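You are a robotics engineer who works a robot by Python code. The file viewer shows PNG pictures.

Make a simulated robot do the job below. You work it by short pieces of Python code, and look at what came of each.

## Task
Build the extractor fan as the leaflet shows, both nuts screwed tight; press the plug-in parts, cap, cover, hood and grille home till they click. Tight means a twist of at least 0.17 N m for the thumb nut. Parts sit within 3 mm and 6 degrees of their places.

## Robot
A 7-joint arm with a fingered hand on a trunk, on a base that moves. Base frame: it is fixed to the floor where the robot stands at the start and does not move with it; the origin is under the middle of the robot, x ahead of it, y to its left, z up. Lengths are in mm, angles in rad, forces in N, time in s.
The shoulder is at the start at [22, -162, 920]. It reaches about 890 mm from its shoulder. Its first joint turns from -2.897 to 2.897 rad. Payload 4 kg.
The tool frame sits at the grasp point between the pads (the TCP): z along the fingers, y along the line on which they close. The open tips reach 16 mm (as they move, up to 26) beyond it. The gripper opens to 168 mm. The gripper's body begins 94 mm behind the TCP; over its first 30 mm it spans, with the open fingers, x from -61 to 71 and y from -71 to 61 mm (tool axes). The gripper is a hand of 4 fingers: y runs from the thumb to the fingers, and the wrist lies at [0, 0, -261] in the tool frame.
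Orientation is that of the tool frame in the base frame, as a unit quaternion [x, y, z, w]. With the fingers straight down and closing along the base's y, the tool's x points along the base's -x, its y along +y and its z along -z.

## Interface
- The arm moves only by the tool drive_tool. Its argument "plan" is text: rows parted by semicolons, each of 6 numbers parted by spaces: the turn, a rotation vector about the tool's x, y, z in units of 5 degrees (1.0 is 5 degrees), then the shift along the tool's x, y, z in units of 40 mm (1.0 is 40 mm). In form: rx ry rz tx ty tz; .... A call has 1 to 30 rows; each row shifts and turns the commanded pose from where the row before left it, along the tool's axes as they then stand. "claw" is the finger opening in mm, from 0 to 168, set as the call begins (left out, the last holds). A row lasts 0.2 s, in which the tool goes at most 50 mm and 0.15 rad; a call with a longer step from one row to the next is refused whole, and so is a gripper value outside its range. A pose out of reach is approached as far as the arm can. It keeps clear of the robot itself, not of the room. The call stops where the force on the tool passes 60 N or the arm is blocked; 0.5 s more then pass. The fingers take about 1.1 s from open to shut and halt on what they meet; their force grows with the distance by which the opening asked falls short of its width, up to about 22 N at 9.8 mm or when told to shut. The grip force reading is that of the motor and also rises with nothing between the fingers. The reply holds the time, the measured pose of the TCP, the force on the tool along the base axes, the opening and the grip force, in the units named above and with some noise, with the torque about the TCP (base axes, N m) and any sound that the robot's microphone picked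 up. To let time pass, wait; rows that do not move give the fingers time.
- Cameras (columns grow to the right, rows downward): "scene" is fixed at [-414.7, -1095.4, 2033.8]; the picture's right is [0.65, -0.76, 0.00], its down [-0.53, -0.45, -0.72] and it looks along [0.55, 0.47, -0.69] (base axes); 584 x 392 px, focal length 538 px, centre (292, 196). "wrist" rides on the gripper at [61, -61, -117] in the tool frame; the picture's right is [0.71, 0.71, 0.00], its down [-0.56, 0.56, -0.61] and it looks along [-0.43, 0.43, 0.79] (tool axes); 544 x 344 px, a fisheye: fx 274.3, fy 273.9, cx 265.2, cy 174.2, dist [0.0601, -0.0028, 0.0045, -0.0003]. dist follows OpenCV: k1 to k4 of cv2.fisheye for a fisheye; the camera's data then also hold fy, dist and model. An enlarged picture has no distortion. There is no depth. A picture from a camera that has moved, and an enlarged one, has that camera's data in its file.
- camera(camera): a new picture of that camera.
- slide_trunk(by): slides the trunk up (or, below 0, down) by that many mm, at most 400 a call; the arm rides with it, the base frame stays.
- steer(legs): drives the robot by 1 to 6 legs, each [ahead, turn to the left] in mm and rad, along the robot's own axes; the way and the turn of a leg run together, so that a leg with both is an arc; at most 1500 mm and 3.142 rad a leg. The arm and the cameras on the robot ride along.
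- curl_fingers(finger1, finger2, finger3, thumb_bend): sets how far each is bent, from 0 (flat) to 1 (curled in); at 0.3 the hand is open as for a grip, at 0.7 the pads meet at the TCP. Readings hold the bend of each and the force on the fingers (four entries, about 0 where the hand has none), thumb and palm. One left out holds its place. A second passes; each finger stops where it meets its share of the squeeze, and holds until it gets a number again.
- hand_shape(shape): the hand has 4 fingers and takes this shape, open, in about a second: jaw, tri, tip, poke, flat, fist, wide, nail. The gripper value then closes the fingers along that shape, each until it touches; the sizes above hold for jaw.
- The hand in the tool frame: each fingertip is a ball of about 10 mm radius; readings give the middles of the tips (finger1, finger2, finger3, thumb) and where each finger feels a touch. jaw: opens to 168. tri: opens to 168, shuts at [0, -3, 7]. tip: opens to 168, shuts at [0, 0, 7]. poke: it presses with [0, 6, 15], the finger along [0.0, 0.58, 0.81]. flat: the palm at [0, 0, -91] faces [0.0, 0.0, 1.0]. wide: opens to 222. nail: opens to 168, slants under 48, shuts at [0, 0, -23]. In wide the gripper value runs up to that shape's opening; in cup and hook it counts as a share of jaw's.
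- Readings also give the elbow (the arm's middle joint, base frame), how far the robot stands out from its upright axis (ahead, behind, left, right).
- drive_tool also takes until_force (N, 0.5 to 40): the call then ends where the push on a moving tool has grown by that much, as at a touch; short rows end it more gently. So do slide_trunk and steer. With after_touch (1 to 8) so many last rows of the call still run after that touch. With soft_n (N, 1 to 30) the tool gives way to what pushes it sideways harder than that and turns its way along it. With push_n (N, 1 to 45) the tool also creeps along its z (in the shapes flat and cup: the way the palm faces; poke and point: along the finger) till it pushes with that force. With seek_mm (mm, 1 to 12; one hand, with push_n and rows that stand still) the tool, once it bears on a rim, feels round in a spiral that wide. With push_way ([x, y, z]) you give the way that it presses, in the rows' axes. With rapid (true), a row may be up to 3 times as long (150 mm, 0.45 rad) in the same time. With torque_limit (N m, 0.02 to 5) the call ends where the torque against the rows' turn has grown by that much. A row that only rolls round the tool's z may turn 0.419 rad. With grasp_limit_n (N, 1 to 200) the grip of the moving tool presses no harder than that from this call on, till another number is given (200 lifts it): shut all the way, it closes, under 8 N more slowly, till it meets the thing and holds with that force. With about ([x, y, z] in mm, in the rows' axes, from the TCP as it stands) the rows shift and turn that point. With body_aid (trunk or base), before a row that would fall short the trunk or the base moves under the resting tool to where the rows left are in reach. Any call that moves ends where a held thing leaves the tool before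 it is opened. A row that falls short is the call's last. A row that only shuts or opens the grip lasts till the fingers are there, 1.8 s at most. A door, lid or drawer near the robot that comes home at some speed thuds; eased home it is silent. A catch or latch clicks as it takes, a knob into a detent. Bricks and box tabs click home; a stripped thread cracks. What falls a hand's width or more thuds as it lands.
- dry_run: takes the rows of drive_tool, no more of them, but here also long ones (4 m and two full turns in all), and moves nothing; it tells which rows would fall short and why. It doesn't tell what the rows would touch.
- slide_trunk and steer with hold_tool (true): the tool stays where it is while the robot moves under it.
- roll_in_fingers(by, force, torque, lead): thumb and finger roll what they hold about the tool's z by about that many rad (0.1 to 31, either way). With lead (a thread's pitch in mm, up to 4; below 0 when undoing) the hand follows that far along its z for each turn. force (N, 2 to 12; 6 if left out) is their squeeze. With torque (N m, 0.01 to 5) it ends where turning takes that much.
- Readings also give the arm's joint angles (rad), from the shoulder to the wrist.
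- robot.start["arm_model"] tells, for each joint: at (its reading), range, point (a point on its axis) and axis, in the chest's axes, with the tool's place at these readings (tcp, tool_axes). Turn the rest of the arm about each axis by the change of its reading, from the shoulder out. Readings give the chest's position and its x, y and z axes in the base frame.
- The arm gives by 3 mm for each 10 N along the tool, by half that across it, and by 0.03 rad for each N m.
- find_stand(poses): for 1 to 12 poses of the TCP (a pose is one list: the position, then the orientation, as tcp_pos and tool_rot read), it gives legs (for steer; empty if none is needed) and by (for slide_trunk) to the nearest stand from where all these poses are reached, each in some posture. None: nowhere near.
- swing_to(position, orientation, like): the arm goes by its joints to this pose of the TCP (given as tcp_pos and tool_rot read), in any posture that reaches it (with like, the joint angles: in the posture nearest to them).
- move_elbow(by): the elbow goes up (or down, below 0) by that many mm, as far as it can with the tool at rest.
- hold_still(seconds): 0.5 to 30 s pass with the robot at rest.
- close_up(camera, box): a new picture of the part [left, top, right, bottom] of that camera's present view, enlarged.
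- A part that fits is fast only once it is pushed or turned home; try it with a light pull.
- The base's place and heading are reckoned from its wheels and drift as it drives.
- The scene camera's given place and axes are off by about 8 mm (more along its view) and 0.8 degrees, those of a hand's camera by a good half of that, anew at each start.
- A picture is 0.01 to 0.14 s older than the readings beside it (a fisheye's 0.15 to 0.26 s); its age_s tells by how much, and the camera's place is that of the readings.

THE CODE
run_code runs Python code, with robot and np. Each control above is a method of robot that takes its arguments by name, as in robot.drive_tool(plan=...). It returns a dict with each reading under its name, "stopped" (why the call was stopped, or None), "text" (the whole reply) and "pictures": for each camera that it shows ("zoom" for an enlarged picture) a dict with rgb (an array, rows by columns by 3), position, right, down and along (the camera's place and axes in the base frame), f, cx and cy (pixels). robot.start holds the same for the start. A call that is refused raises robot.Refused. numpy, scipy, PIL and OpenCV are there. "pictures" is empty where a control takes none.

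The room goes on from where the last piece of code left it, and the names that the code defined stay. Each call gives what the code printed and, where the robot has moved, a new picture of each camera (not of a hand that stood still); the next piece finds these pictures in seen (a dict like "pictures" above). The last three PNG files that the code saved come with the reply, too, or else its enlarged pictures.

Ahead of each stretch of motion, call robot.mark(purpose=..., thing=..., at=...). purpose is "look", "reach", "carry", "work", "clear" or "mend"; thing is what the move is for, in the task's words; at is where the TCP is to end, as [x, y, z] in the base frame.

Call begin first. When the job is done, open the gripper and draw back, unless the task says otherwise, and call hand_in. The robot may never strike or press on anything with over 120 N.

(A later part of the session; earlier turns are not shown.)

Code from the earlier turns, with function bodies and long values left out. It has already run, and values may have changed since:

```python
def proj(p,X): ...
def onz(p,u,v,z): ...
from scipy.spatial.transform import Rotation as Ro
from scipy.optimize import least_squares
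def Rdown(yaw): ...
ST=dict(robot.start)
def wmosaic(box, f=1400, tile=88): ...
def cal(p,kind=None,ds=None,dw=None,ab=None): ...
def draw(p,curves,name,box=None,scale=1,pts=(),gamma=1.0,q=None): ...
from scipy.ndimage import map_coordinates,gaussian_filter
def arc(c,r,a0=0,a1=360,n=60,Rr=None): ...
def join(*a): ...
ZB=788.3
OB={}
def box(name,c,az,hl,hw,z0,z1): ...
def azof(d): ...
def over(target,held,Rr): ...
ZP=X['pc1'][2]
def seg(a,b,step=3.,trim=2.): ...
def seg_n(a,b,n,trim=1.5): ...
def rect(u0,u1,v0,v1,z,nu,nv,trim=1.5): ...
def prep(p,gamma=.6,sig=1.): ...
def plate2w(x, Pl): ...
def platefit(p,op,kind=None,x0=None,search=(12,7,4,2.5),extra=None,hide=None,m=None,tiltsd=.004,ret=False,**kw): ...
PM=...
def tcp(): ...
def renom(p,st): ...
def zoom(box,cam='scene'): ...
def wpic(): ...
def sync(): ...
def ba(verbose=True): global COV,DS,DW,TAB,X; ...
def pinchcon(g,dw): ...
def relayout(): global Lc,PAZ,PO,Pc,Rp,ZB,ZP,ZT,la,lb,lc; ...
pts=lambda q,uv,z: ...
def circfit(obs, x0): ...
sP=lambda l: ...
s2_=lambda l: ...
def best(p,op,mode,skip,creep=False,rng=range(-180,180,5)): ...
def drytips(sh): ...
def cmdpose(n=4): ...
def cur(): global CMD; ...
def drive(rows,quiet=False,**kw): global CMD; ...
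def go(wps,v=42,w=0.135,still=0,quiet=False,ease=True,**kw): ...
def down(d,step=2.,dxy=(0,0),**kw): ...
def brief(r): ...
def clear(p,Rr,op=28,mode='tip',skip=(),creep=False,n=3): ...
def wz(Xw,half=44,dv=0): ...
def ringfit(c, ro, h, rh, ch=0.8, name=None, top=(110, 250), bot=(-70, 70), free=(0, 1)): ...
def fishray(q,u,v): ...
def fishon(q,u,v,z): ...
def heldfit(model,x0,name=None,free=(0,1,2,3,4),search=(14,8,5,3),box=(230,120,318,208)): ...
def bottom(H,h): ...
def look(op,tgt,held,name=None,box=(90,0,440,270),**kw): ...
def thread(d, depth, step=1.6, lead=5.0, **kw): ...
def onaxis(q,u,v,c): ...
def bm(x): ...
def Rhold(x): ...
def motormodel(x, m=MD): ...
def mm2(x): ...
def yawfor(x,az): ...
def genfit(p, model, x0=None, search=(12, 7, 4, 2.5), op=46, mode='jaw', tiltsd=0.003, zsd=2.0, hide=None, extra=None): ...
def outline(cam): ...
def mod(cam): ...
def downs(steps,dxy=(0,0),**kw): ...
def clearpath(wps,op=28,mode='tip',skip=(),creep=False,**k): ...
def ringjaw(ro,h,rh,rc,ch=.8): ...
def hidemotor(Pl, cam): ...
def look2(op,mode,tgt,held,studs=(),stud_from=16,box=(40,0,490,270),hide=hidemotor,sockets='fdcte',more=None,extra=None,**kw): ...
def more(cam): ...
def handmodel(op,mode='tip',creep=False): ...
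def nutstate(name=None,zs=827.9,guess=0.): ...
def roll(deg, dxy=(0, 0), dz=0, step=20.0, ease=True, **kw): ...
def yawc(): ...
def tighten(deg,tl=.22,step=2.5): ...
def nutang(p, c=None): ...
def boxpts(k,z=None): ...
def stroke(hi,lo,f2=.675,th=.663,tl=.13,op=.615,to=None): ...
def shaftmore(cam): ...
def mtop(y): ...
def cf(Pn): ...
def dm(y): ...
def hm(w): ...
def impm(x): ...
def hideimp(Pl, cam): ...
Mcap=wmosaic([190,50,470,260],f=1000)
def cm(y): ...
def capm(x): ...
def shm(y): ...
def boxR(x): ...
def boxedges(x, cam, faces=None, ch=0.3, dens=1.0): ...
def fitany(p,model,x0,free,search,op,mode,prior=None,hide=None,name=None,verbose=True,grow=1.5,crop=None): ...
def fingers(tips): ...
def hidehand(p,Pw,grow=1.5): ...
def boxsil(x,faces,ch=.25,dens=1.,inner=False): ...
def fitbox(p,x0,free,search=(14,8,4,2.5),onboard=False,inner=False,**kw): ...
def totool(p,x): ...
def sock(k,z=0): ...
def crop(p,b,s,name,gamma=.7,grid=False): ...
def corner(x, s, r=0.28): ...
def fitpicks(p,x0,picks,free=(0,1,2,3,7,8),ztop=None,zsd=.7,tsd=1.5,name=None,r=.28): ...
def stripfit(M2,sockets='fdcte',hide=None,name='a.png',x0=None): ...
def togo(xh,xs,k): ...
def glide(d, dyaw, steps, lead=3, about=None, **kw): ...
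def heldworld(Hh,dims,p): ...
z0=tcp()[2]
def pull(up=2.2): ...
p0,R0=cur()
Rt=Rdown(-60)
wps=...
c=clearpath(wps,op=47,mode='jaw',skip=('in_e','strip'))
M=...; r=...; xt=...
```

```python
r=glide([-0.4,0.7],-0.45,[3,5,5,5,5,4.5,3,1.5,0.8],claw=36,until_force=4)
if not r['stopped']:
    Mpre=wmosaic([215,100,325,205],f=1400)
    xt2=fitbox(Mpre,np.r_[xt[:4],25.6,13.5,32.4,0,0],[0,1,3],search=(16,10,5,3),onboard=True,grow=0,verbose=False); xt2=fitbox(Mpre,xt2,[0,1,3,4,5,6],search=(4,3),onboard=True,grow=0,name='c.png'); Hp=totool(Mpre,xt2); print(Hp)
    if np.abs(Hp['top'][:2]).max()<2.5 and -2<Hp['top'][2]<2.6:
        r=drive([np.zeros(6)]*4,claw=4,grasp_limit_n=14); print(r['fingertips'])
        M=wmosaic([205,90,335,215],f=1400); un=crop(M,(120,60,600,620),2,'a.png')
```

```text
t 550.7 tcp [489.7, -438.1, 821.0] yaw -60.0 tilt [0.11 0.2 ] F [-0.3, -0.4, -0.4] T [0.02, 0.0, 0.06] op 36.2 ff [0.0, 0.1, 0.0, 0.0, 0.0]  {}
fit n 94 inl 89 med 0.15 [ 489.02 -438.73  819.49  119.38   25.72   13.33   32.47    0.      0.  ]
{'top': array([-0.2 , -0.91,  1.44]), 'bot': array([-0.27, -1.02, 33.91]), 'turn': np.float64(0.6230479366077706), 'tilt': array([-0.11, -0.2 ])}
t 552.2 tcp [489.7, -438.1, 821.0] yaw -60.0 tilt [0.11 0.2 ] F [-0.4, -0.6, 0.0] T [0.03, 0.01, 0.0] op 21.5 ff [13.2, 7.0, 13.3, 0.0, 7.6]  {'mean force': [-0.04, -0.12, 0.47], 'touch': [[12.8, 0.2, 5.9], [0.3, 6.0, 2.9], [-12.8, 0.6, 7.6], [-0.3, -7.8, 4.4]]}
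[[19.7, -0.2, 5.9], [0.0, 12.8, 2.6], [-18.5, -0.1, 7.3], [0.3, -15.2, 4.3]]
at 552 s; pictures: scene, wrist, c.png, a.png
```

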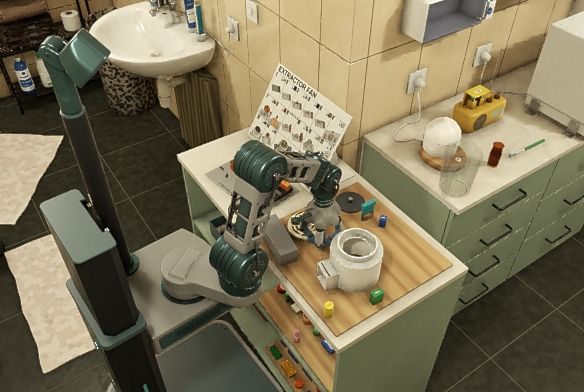

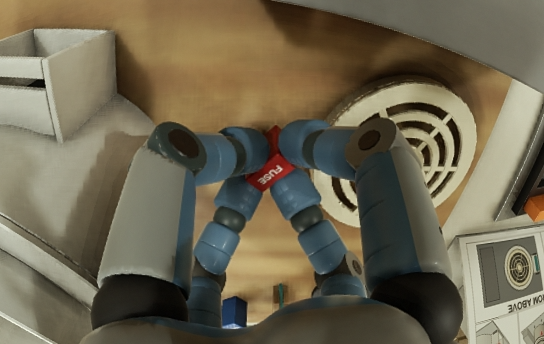

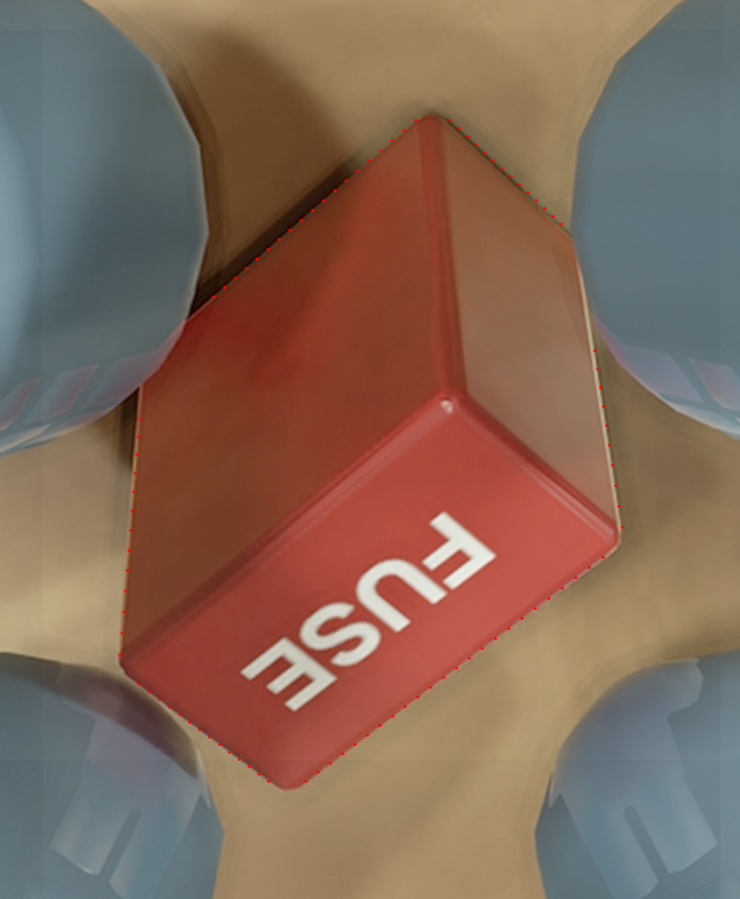

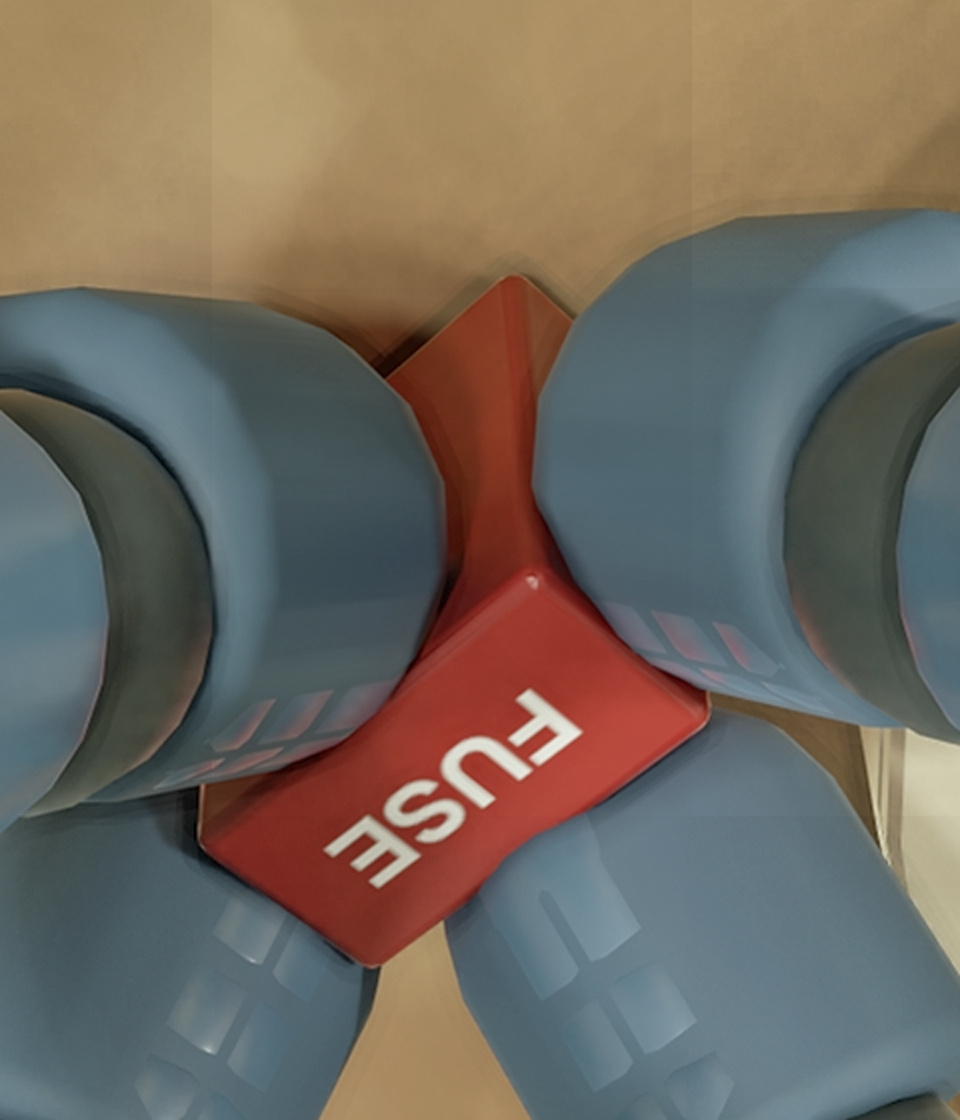

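```python
def fitheld(p,Hh,dims,colour,name='c.png',zsd=.7,tsd=1.2,search=(14,8,5,3)):
    q=cal(p); x=heldworld(Hh,dims,p); x00=x.copy(); cl=boxR(x).inv().apply(q['position']-x[:3]); faces=(int(np.sign(cl[0])),int(np.sign(cl[1])))
    rgb=np.stack([gaussian_filter(p['rgb'][...,c].astype(float),.8) for c in range(3)],-1); mask=colour(rgb)
    model=lambda x: boxsil(x,faces,dens=1.5); vis=~hidehand(p,model(x)[0],-1.5); free=[0,1,2,3,7,8]; im,_=prep(p,sig=.8)
    for sr in search:
        Pt,Pn=model(x); uv=proj(q,Pt); tn=proj(q,Pn)-uv; tn/=np.linalg.norm(tn,axis=1)[:,None]; nr=np.stack([tn[:,1],-tn[:,0]],1)
        cen=proj(q,(x[:3]-[0,0,x[6]/2])[None])[0]; nr*=np.sign(((uv-cen)*nr).sum(1))[:,None]
        s=np.arange(-sr,sr+.01,.25); pos=uv[:,None]+nr[:,None]*s[None,:,None]-.5
        sm=lambda a,o: map_coordinates(a,[pos[...,1]+o*nr[:,1:2],pos[...,0]+o*nr[:,0:1]],order=1)
        g=np.linalg.norm([sm(im[...,c],.5)-sm(im[...,c],-.5) for c in range(3)],axis=0)*(sm(mask*1.,-3)>.5)*(sm(mask*1.,2.5)<.5)
        k=g.argmax(1); ok=vis&(g.max(1)>.005)&(k>0)&(k<len(s)-1); E=uv+nr*s[k][:,None]
        def f(y):
            xx=x.copy(); xx[free]=y; return np.r_[((proj(q,model(xx)[0][ok])-E[ok])*nr[ok]).sum(1)*.5,(xx[2]-x00[2])/zsd*1.,(xx[7:9]-x00[7:9])/tsd]
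        x[free]=least_squares(f,x[free],loss='cauchy',f_scale=max(sr/8,.5)).x
    e=f(x[free])[:-3]*2; Hn=totool(p,x); print('held n',ok.sum(),'inl',(abs(e)<1).sum(),'med %.2f'%np.median(abs(e)),{k:np.round(v,2) for k,v in Hn.items()})
    if name:
        uv=proj(q,model(x)[0]); b=(uv[:,0].min()-60,uv[:,1].min()-110,uv[:,0].max()+60,uv[:,1].max()+40); draw(p,[model(x)[0][ok]],name,b,min(3,900/max(b[2]-b[0],b[3]-b[1])),gamma=.6)
    return x,Hn
isred=lambda a:(a[...,0]>1.45*a[...,1])&(a[...,0]>1.6*a[...,2])
FD=[25.7,13.4,32.45]
OB.pop('fuse',None)
p0,R0=cur(); Rt=Rdown(82.9-180+0.4); Hp['top'][1]*=.6; Hp['bot'][1]*=.6
tg=over(sock('f',11.5+15),Hp['bot'],Rt)+[-0.5,0.3,0]
wps=[(p0+[0,1,30],R0,16),([489,-420,880],R0,30),([491,-220,875],Rt),(tg+[0,-4,14],Rt,24),(tg,Rt,12)]
c=clearpath(wps,op=26,mode='jaw',skip=('grille',)); print(tg)
robot.mark(purpose='carry',thing='fuse (plug-in part)',at=list((tg-[0,0,26.5]).round(1)))
if c>4:
    r=go(wps,still=2)
    M=wmosaic([205,90,335,215],f=1400); xh,Hh=fitheld(M,Hp,FD,isred); box('held',xh[:2],xh[3],13,7,xh[2]-33,xh[2])
    M2=wmosaic([100,0,520,260],f=800); xs=stripfit(M2,sockets='fdct'); d,da=togo(xh,xs,'f')
```

```text
[(9.4, 'hood', array([ 488., -438.,  823.])), (19.2, 'cover', array([ 490., -271.,  876.])), (27.9, 'hoodtop', array([ 488., -438.,  823.]))]
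[ 491.58 -165.58  846.07]
t 555.3 tcp [489.9, -166.0, 846.4] yaw -96.8 tilt [0.01 0.16] F [1.4, 1.0, -0.8] T [-0.01, -0.04, 0.0] op 21.0 ff [13.2, 7.2, 14.0, 0.1, 7.2]  {'mean force': [-0.16, -0.16, -0.16], 'touch': [[12.9, 0.4, 5.9], [-0.1, 6.0, 3.0], [-13.1, 0.3, 5.9], [-0.2, -8.5, 4.0]]}
held n 65 inl 53 med 0.14 {'top': array([ 0.27, -0.43, -0.31]), 'bot': array([ 0.65, -0.28, 32.14]), 'turn': np.float64(0.25), 'tilt': array([0.67, 0.26])}
strip: n 73 inl 64 med 0.15 shift [ 0.58 -0.18  0.75] turn [0.05 0.02 0.28]
to go [  2.49  -0.37 -16.47] turn -0.26 | reading-cmd [-1.68 -0.42  0.33]
at 555 s; pictures: scene, wrist, c.png, a.png
```

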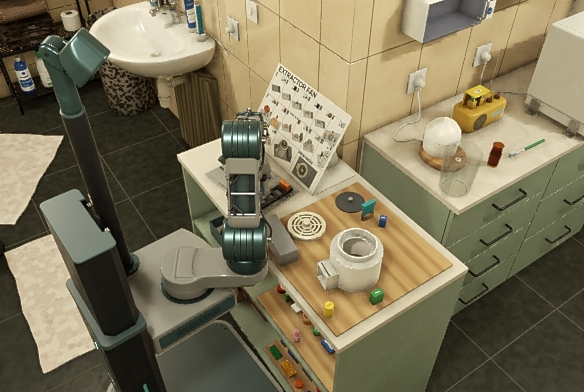

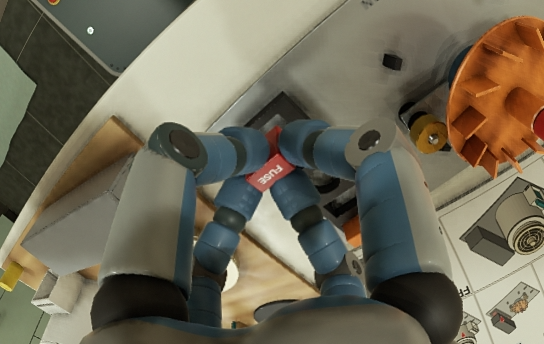

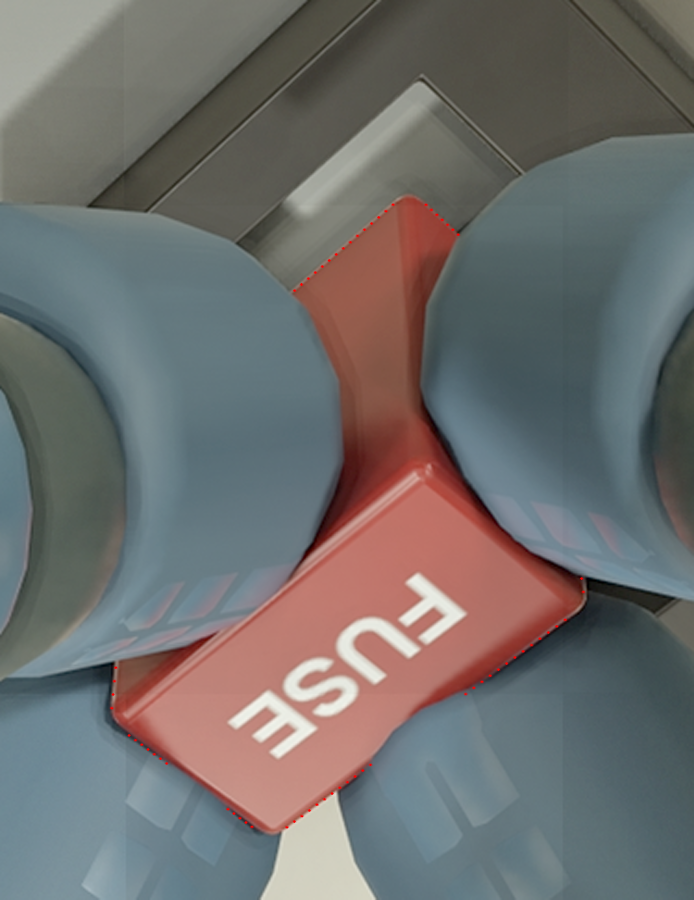

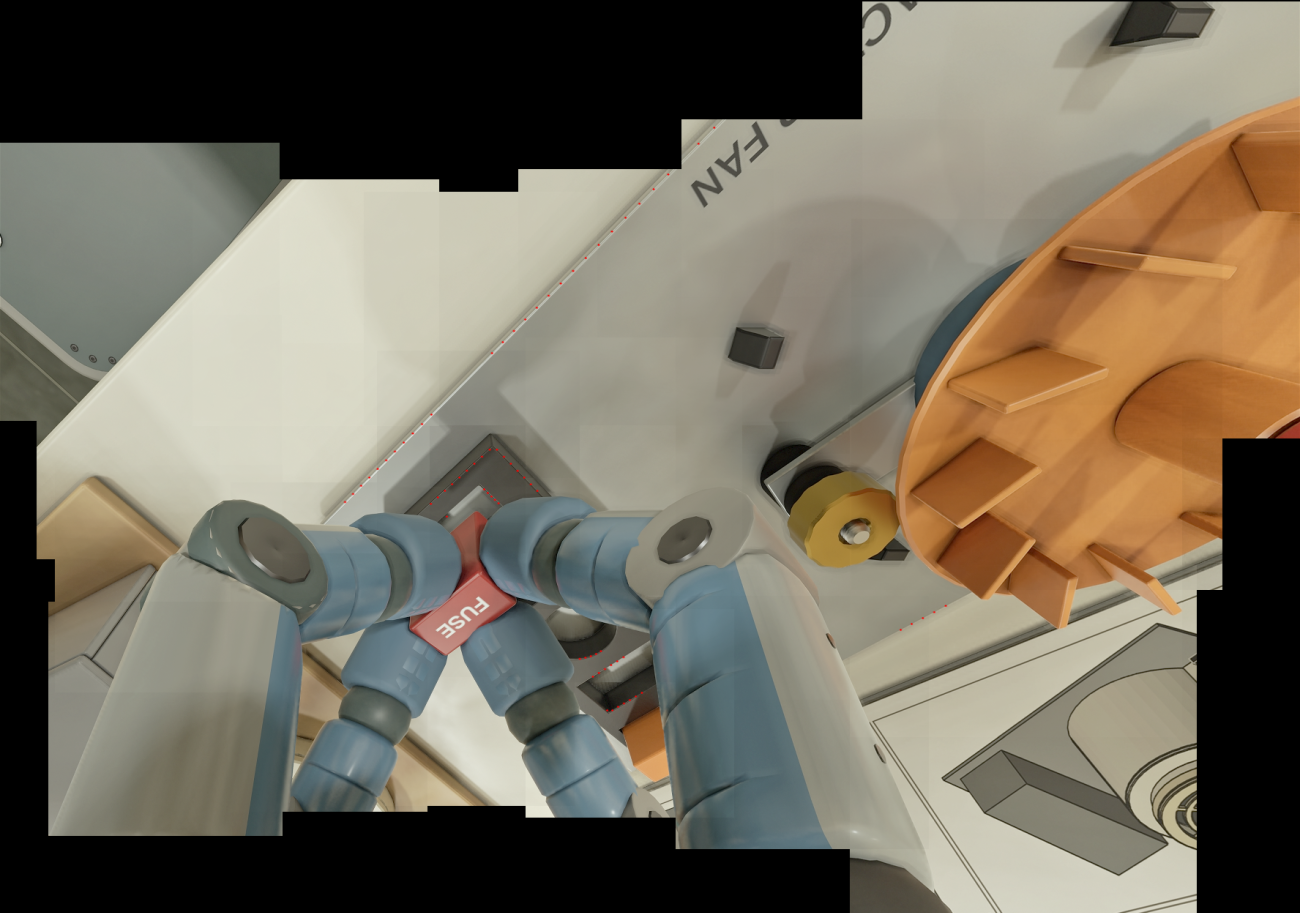

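```python
r=glide([1.6,-0.5],-0.2,[2.5,4,4,2.3,0.8,0,0],until_force=4)
def nearcheck(Hh,dims,colour,k,sockets,hl,hw,bx=(100,0,520,260)):
    global M,M2,xs,xh
    M=wmosaic([205,90,335,215],f=1400); xh,Hn=fitheld(M,Hh,dims,colour,name=None); box('held',xh[:2],xh[3],hl,hw,xh[2]-dims[2],xh[2])
    M2=wmosaic(list(bx),f=800); xs=stripfit(M2,sockets=sockets,name=None); d,da=togo(xh,xs,k)
    Pl=rect(-140-PM[k+'l'],-140+PM[k+'l'],PM[k+'v']-PM[k+'w'],PM[k+'v']+PM[k+'w'],PM['h'],30,20,0)[0]
    xb=xh.copy(); xb[2]+=d[2]; bb=np.array([corner(xb,s,-.25) for s in [(1,1,1),(1,-1,1),(-1,-1,1),(-1,1,1)]])
    draw(M,[plate2w(xs,Pl),bb],'c.png',(190,40,550,440),2.5,gamma=.6); return d,da,Hn
d,da,Hh=nearcheck(Hh,FD,isred,'f','fdct',13,7)
```

```text
t 557.2 tcp [494.3, -168.8, 832.8] yaw -96.8 tilt [0.01 0.16] F [-0.1, 0.7, -0.1] T [0.0, 0.02, -0.03] op 21.1 ff [13.4, 7.2, 14.1, 0.0, 6.8]  {'mean force': [0.3, 0.0, 0.22], 'touch': [[12.9, 0.1, 5.7], [-0.2, 5.5, 2.2], [-12.7, 0.7, 6.0], [0.2, -8.2, 4.4]]}
held n 65 inl 55 med 0.24 {'top': array([ 0.29, -0.48, -0.38]), 'bot': array([ 0.71, -0.32, 32.07]), 'turn': np.float64(0.11), 'tilt': array([0.75, 0.29])}
strip: n 60 inl 55 med 0.15 shift [ 1.31 -1.18  0.47] turn [0.01 0.08 0.3 ]
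to go [-1.19  1.3  -3.22] turn -0.37 | reading-cmd [ 1.12 -2.72  0.33]
at 557 s; pictures: scene, wrist, c.png
```

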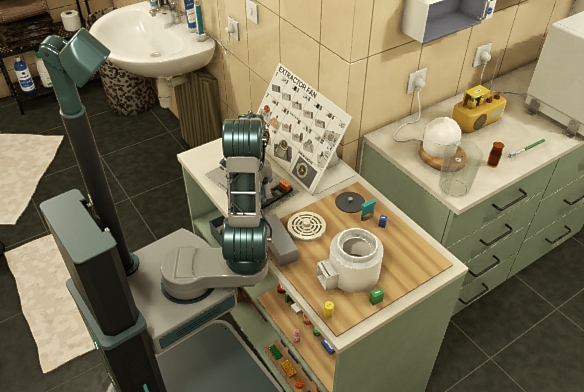

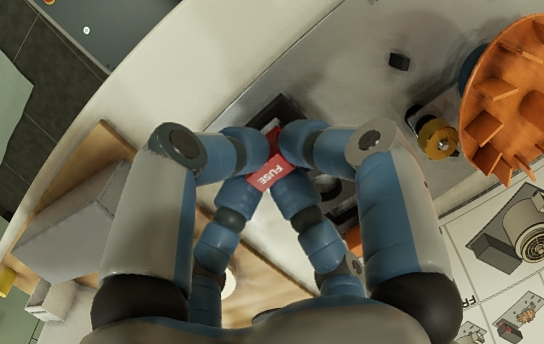

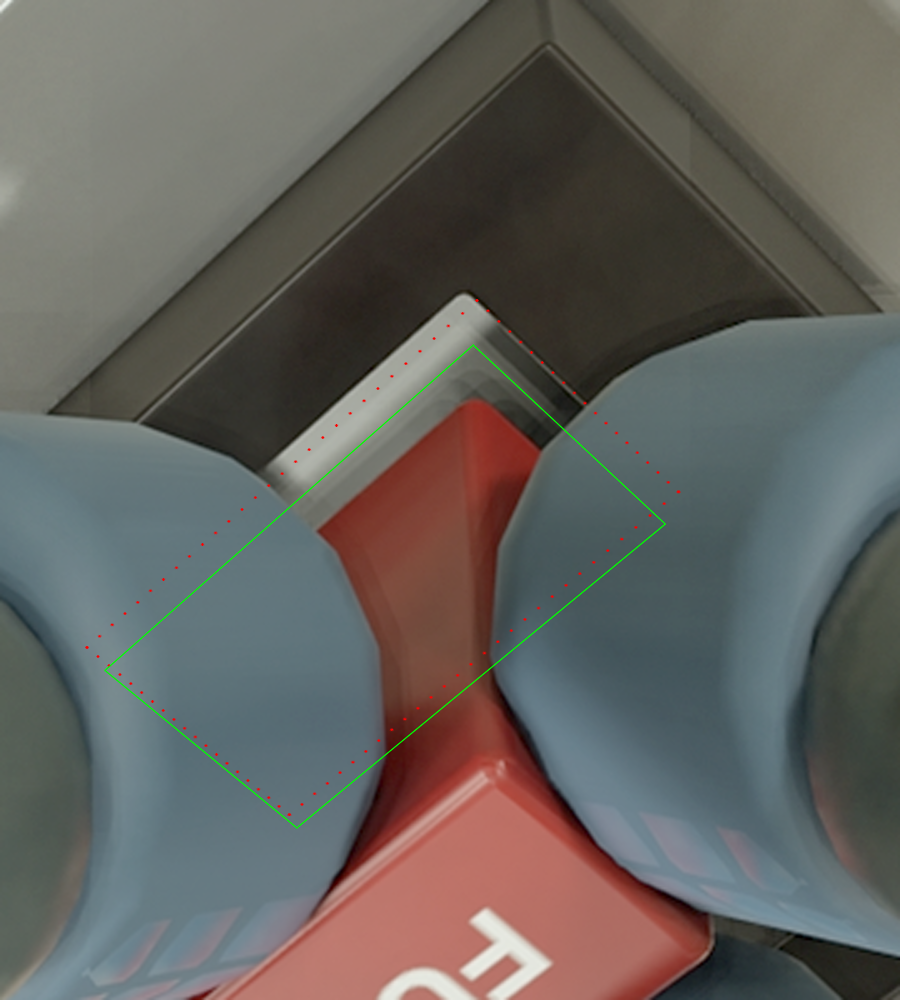

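```python
z0=tcp()[2]
r=glide([-0.9,0.8],-0.3,[0.5,0.8,1.2,1.5,2,2,2,1.5],lead=2,until_force=4)
def presshome(thing,n=8,F=14):
    robot.mark(purpose='work',thing=thing,at=list((tcp()-[0,0,4]).round(1)))
    r=downs([1.3]*n,until_force=F); return r
if not r['stopped'] and z0-tcp()[2]>8.5:
    r=presshome('fuse (plug-in part)')
M=wmosaic([205,90,335,215],f=1400); un=crop(M,(120,60,600,620),1.5,'c.png')
```

```text
t 559.1 tcp [493.2, -166.2, 826.6] yaw -97.3 tilt [-0.08  0.09] F [-0.6, -1.5, 0.7] T [-0.07, 0.01, 0.02] op 21.0 ff [12.9, 7.7, 14.6, 0.1, 6.2] STOP: stopped in row 7: the force on the tool changed by as much as was asked; the commanded pose now lies on the ro {'touch': [[13.1, -0.1, 5.9], [-0.2, 5.6, 3.6], [-12.8, -0.3, 6.0], [-0.6, -7.6, 4.4]]}
at 559 s; pictures: scene, wrist, c.png
```

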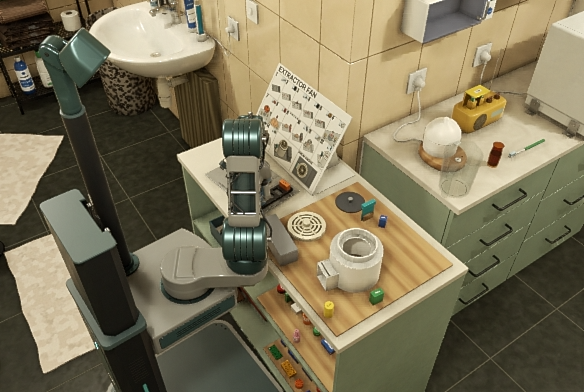

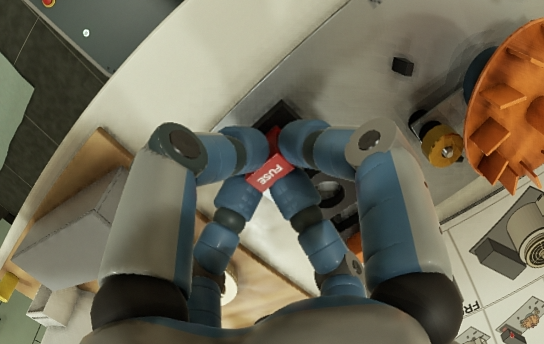

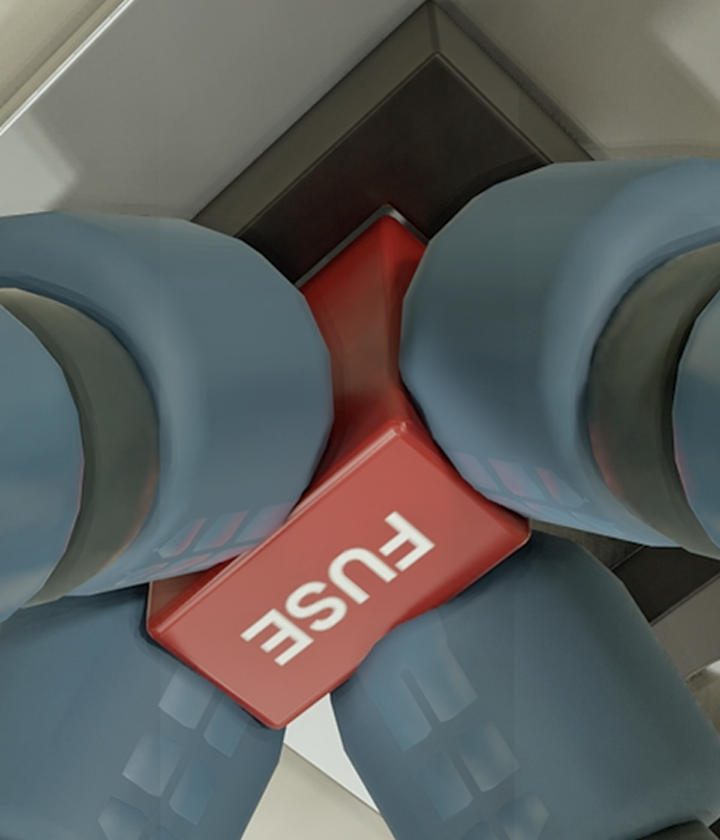

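```python
d,da,Hn=nearcheck(Hh,FD,isred,'f','fdct',13,7)
print(cur()[0],ST['stopped'])
```

```text
held n 66 inl 54 med 0.28 {'top': array([ 0.29, -0.7 , -0.46]), 'bot': array([ 0.08, -0.07, 31.99]), 'turn': np.float64(0.14), 'tilt': array([-0.37,  1.11])}
strip: n 56 inl 44 med 0.31 shift [ 2.21 -1.17 -1.32] turn [ 0.03 -0.35  0.77]
to go [ 0.92 -0.6   1.1 ] turn 0.61 | reading-cmd [ 0.47 -0.91 -0.64]
[ 492.73 -165.29  827.24] stopped in row 7: the force on the tool changed by as much as was asked; the commanded pose now lies on the row's line, as far along as the tool got
at 559 s; pictures: scene, wrist, c.png
```

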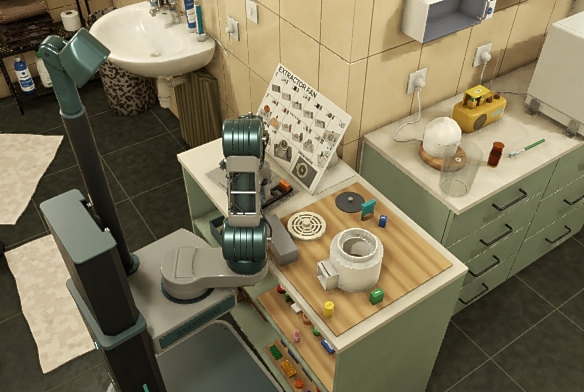

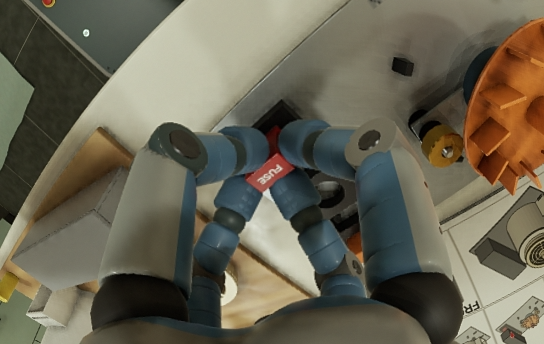

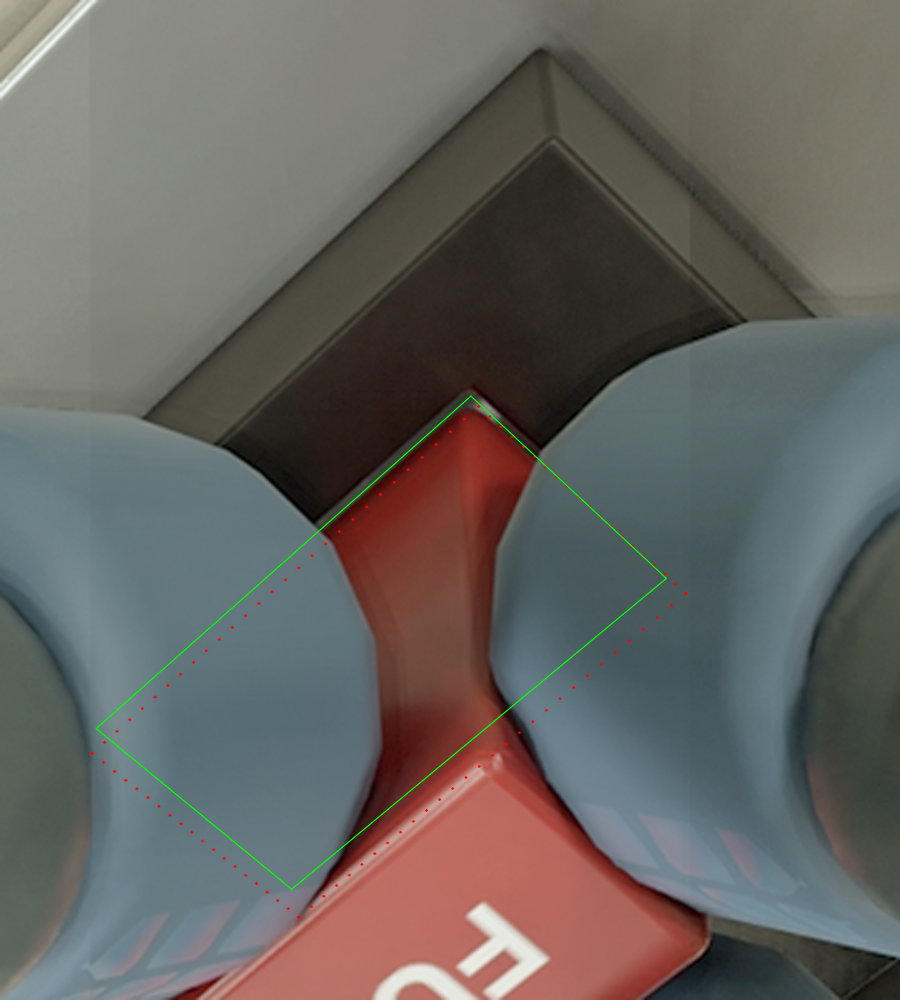

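```python
z0=tcp()[2]
r=downs([1.2,1.5,1.5,1.5,1.5],until_force=6)
if not r['stopped'] and z0-tcp()[2]>5:
    r=presshome('fuse (plug-in part)')
M=wmosaic([205,90,335,215],f=1400); un=crop(M,(120,60,600,620),1.5,'c.png')
```

```text
t 560.6 tcp [492.3, -166.1, 823.2] yaw -97.3 tilt [0.09 0.08] F [0.6, -2.5, 3.5] T [-0.08, 0.03, -0.01] op 20.8 ff [12.7, 8.3, 15.4, 0.0, 7.0]  {'touch': [[12.1, -0.7, 5.9], [-0.2, 5.7, 3.3], [-13.3, 0.3, 6.0], [0.3, -8.4, 4.1]]}
at 561 s; pictures: scene, wrist, c.png
```

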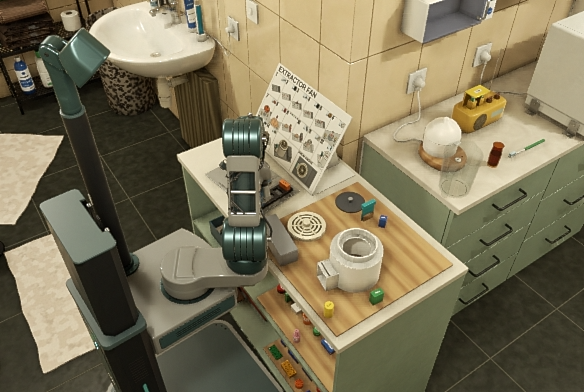

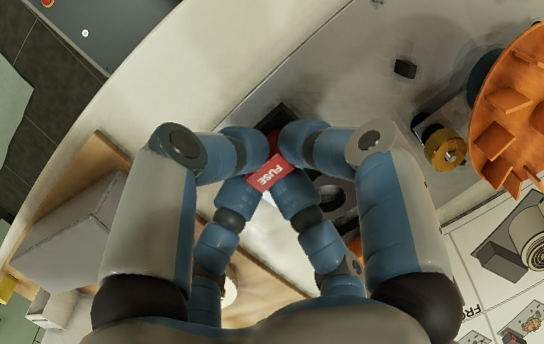

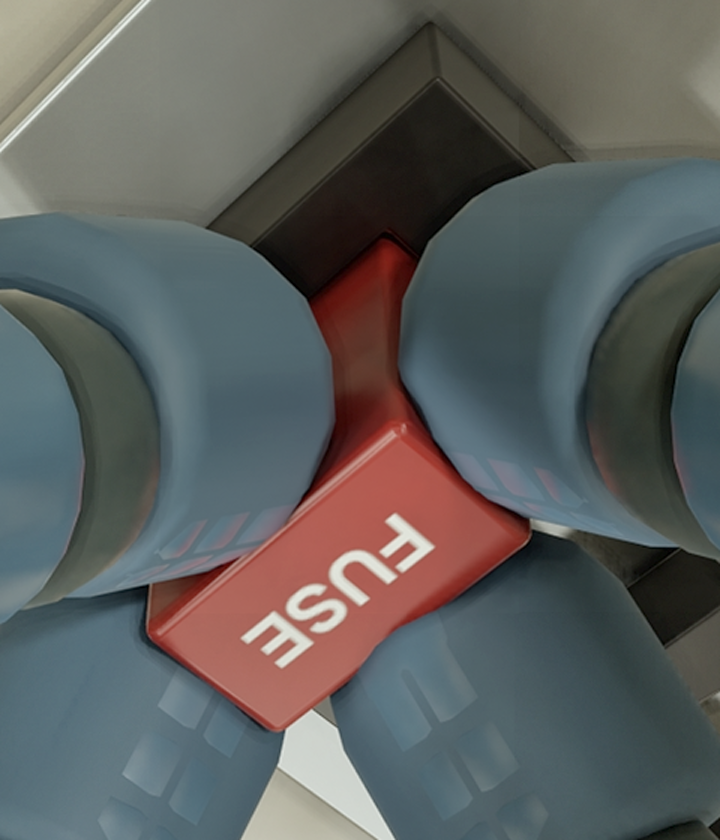

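```python
robot.mark(purpose='work',thing='fuse (plug-in part)',at=[492.3,-167,817.5])
r=glide([0.1,-1.0],0,[1.0,1.3,1.3,1.3,1.3,1.3,1.3,1.3,1.3],lead=2,until_force=11)
print(r['finger forces'])
M=wmosaic([205,90,335,215],f=1400); un=crop(M,(120,60,600,620),1.5,'c.png')
```

```text
t 562.8 tcp [493.4, -167.5, 816.5] yaw -97.2 tilt [0.01 0.16] F [0.0, -1.5, 2.9] T [0.0, 0.04, 0.0] op 21.8 ff [14.0, 8.4, 13.4, 0.0, 7.6] STOP: stopped in row 8: the force on the tool changed by as much as was asked; the commanded pose now lies on the ro {'touch': [[13.6, 0.2, 6.0], [0.1, 6.3, 3.3], [-12.7, -0.2, 5.6], [-0.4, -7.3, 4.1]], 'heard': 'snap'}
[14.0, 8.4, 13.4, 0.0, 7.6, 0.0]
at 563 s; pictures: scene, wrist, c.png
```

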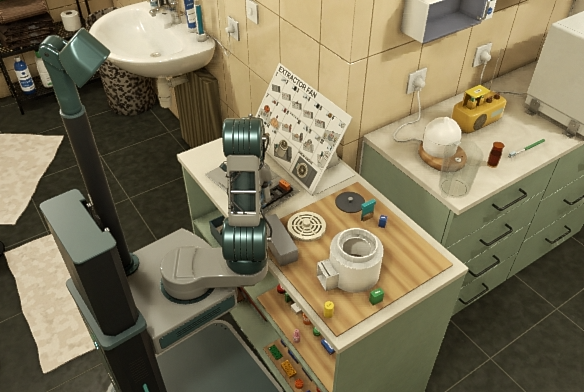

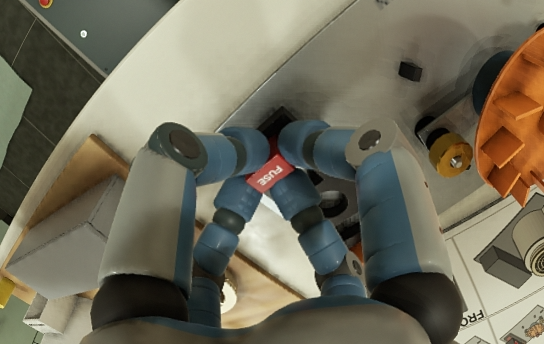

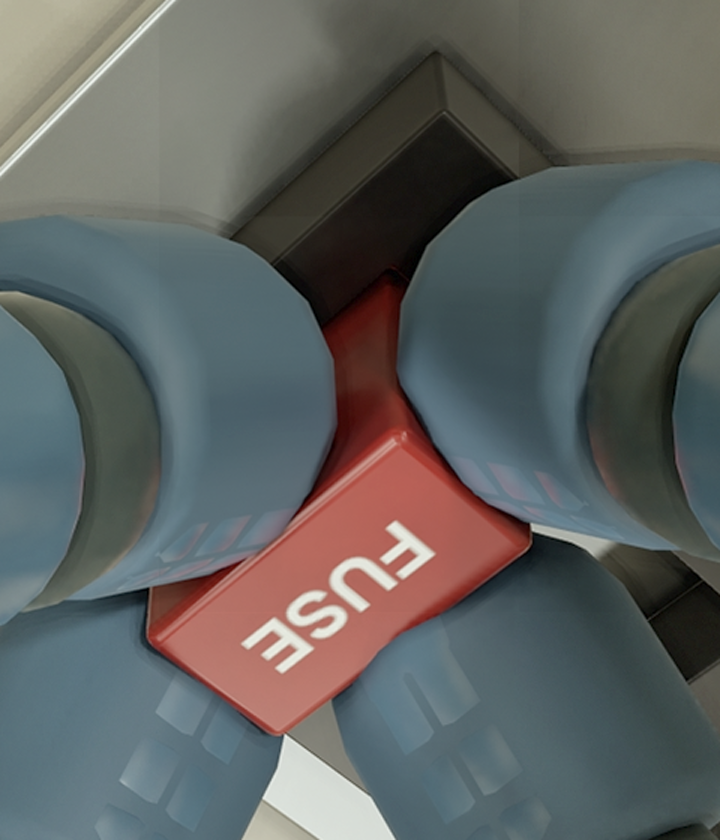

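```python
print(pull(3.4))
OB.pop('held',None); box('in_f',sock('f'),82.8,13,7,ZP,ZP+33)
print([(a,clear([307.8,-608,829],Rdown(a),38,'jaw',('capac',),False,1)[0]) for a in range(-150,-40,10)])
print(clear([*sock('c')[:2],828],Rdown(-97),38,'jaw',(),False,4))
```

```text
t 564.1 tcp [492.7, -166.8, 816.5] yaw -97.2 tilt [0.01 0.16] F [-0.2, 0.9, -7.5] T [0.0, 0.02, 0.0] op 21.4 ff [12.5, 7.3, 11.8, 0.0, 6.4]  {'mean force': [0.04, -0.01, -6.25], 'touch': [[12.1, -0.1, 5.8], [0.2, 5.9, 3.3], [-12.7, 0.1, 5.8], [0.4, -8.4, 5.0]]}
(-6.25, None)
[(-150, (19.8, 'duct')), (-140, (15.8, 'duct')), (-130, (15.1, 'duct')), (-120, (19.0, 'duct')), (-110, (25.9, 'duct')), (-100, (25.4, 'hood')), (-90, (20.7, 'hood')), (-80, (18.7, 'hood')), (-70, (19.8, 'hood')), (-60, (19.8, 'duct')), (-50, (15.8, 'duct'))]
[(8.7, 'in_f'), (12.1, 'strip'), (12.5, 'in_e'), (19.0, 'imp')]
at 564 s; pictures: scene, wrist
```

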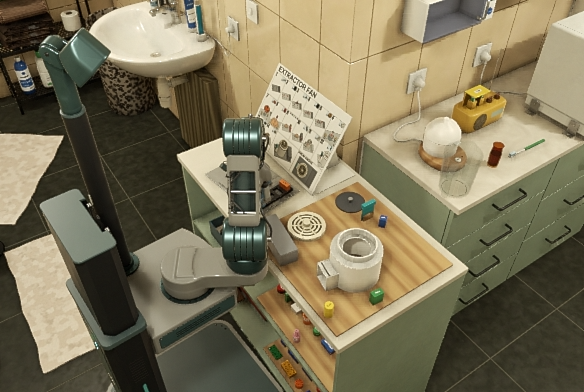

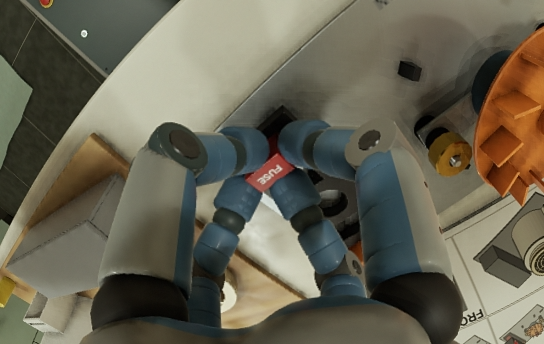

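```python
q=cal(Mcap); cc=onz(q,214,757,831.5); print(cc)
p0,R0=cur(); Rt=Rdown(-97.2)
wps=[(p0+[0,0,28],R0,14),([470,-210,880],R0,30),([325,-480,890],Rt),([cc[0],cc[1]+6,880],Rt,26),([cc[0],cc[1],864],Rt,14)]
c=clearpath(wps,op=37,mode='jaw',skip=('in_f','strip'))
robot.mark(purpose='clear',thing='fuse (plug-in part)',at=list((p0+[0,0,28]).round(1)))
r=drive([np.zeros(6)],claw=37,quiet=True); print(r['finger forces'])
robot.mark(purpose='reach',thing='capacitor (plug-in part)',at=[round(cc[0],1),round(cc[1],1),829])
def cylsil(x,cam,ch=1.0):
    # x: top centre, radius, height, tilts
    Rr=Ro.from_rotvec(np.radians([x[5],x[6],0])); c=np.array(x[:3]); az=azof(cam[:2]-c[:2]); up=Rr.apply([0,0,1.]); D=np.linalg.norm(cam[:2]-c[:2]); t=np.degrees(np.arccos(x[3]/D))
    a=[arc(c-up*ch*.5,x[3]-ch*.5,az+t+10,az+350-t,50,Rr),arc(c-up*(x[4]-ch*.5),x[3]-ch*.5,az-t+15,az+t-15,50,Rr)]
    for s in(1,-1):
        e=Rr.apply([np.cos(np.radians(az+s*t)),np.sin(np.radians(az+s*t)),0])*x[3]; a.append(seg_n(c+e-up*2,c+e-up*(x[4]-2),24))
    return join(*a)
if c>3:
    r=go(wps,still=2)
    M=wmosaic([190,60,360,200],f=1400); cam=cal(M)['position']
    mc=lambda y:cylsil([y[0],y[1],ZB+y[3],y[2],y[3],0,0],cam)
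    y=fitany(M,mc,[cc[0],cc[1],13,44.5],[0,1],(20,12,6),0,0,grow=0,verbose=False); y=fitany(M,mc,y,[0,1,2,3],(6,4,3),0,0,grow=0,name='a.png'); print(tcp()-cur()[0])
```

```text
[ 309.3  -608.12  831.5 ]
[(17.5, 'capac', array([ 309., -608.,  864.])), (22.5, 'duct', array([ 316., -551.,  884.])), (23.5, 'cover', array([ 455., -238.,  881.]))]
[0.0, 0.0, 0.1, 0.0, 0.0, 0.0]
t 569.8 tcp [309.9, -607.5, 865.0] yaw -97.2 tilt [0.01 0.16] F [-0.1, -0.4, 0.6] T [0.02, 0.03, 0.04] op 37.4 ff [0.0, 0.0, 0.0, 0.0, 0.0]  {'mean force': [0.41, -0.39, -0.47]}
fit n 127 inl 100 med 0.44 [ 308.02 -608.49   13.18   44.68]
[0.6  0.62 1.  ]
at 570 s; pictures: scene, wrist, a.png
```

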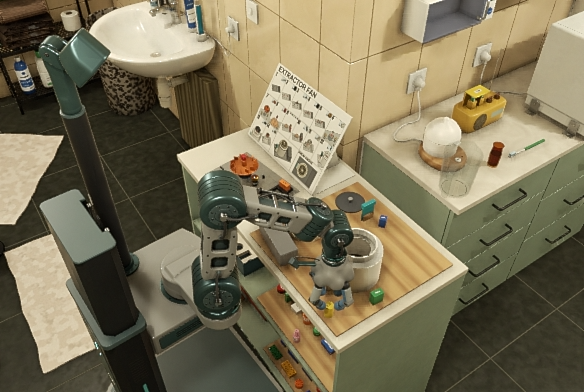

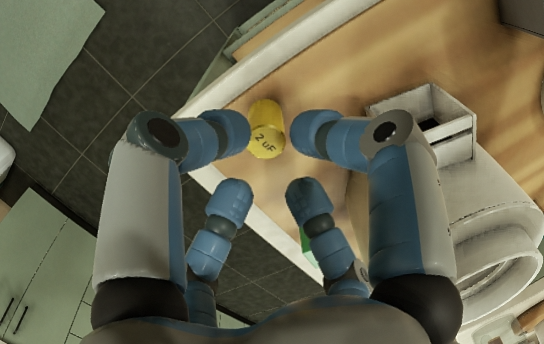

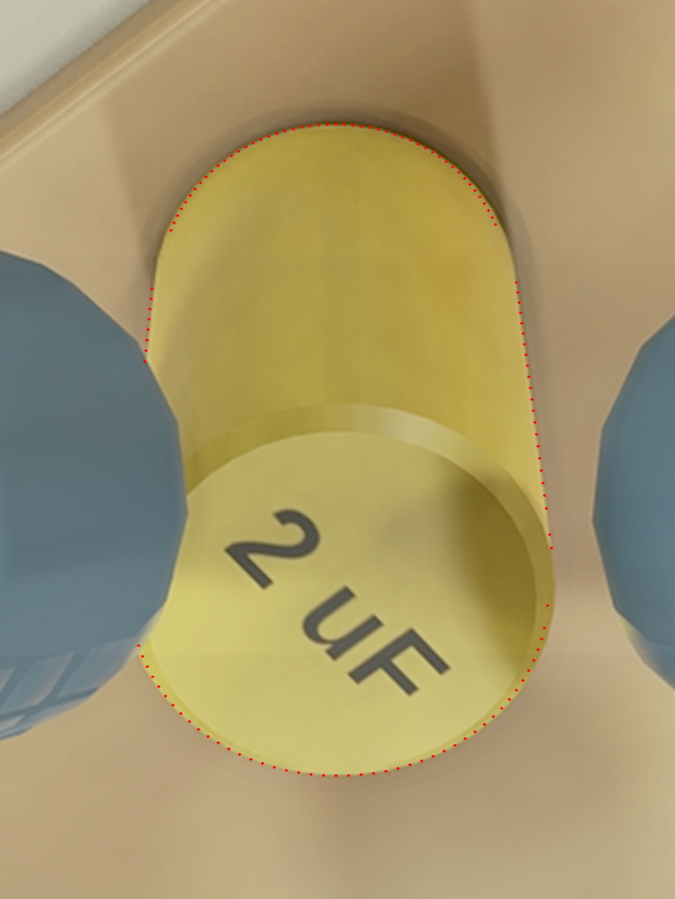

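```python
r=glide([-1.4,-0.6],0,[3,5,5,5,5,5,4.5,2.5,1.2],until_force=4)
if not r['stopped']:
    Mpre=wmosaic([215,90,325,215],f=1400); cam=cal(Mpre)['position']
    y2=fitany(Mpre,mc,y,[0,1],(16,10,5,3),0,0,grow=0,name='c.png'); off=Rt.inv().apply(np.r_[y2[:2],ZB+45]-tcp()); print(off)
    if np.abs(off[:2]).max()<2.8:
        r=drive([np.zeros(6)]*3,claw=14,grasp_limit_n=14); print(r['fingertips'])
        M=wmosaic([205,90,335,215],f=1400); un=crop(M,(120,60,600,620),1.5,'a.png')
```

```text
t 572.1 tcp [307.4, -608.8, 827.7] yaw -97.2 tilt [0.01 0.16] F [-0.2, 0.2, 0.3] T [0.01, -0.01, 0.0] op 37.4 ff [0.0, 0.1, 0.1, 0.0, 0.1]  {}
fit n 109 inl 61 med 0.84 [ 307.1  -607.57   13.18   44.68]
[ 1.18 -0.45 -4.39]
t 573.3 tcp [307.3, -608.8, 827.6] yaw -97.2 tilt [0.01 0.16] F [-0.3, 0.2, 0.3] T [-0.04, 0.02, 0.0] op 23.2 ff [10.6, 12.2, 10.6, 0.1, 11.8]  {'mean force': [-0.1, 0.15, 0.21], 'touch': [[13.4, 1.0, 5.6], [-0.7, 13.0, 5.9], [-13.0, -1.0, 5.9], [0.8, -13.1, 6.5]]}
[[19.9, -0.3, 5.7], [0.0, 19.7, 6.1], [-18.7, 0.6, 6.2], [0.5, -19.5, 4.9]]
at 573 s; pictures: scene, wrist, c.png, a.png
```

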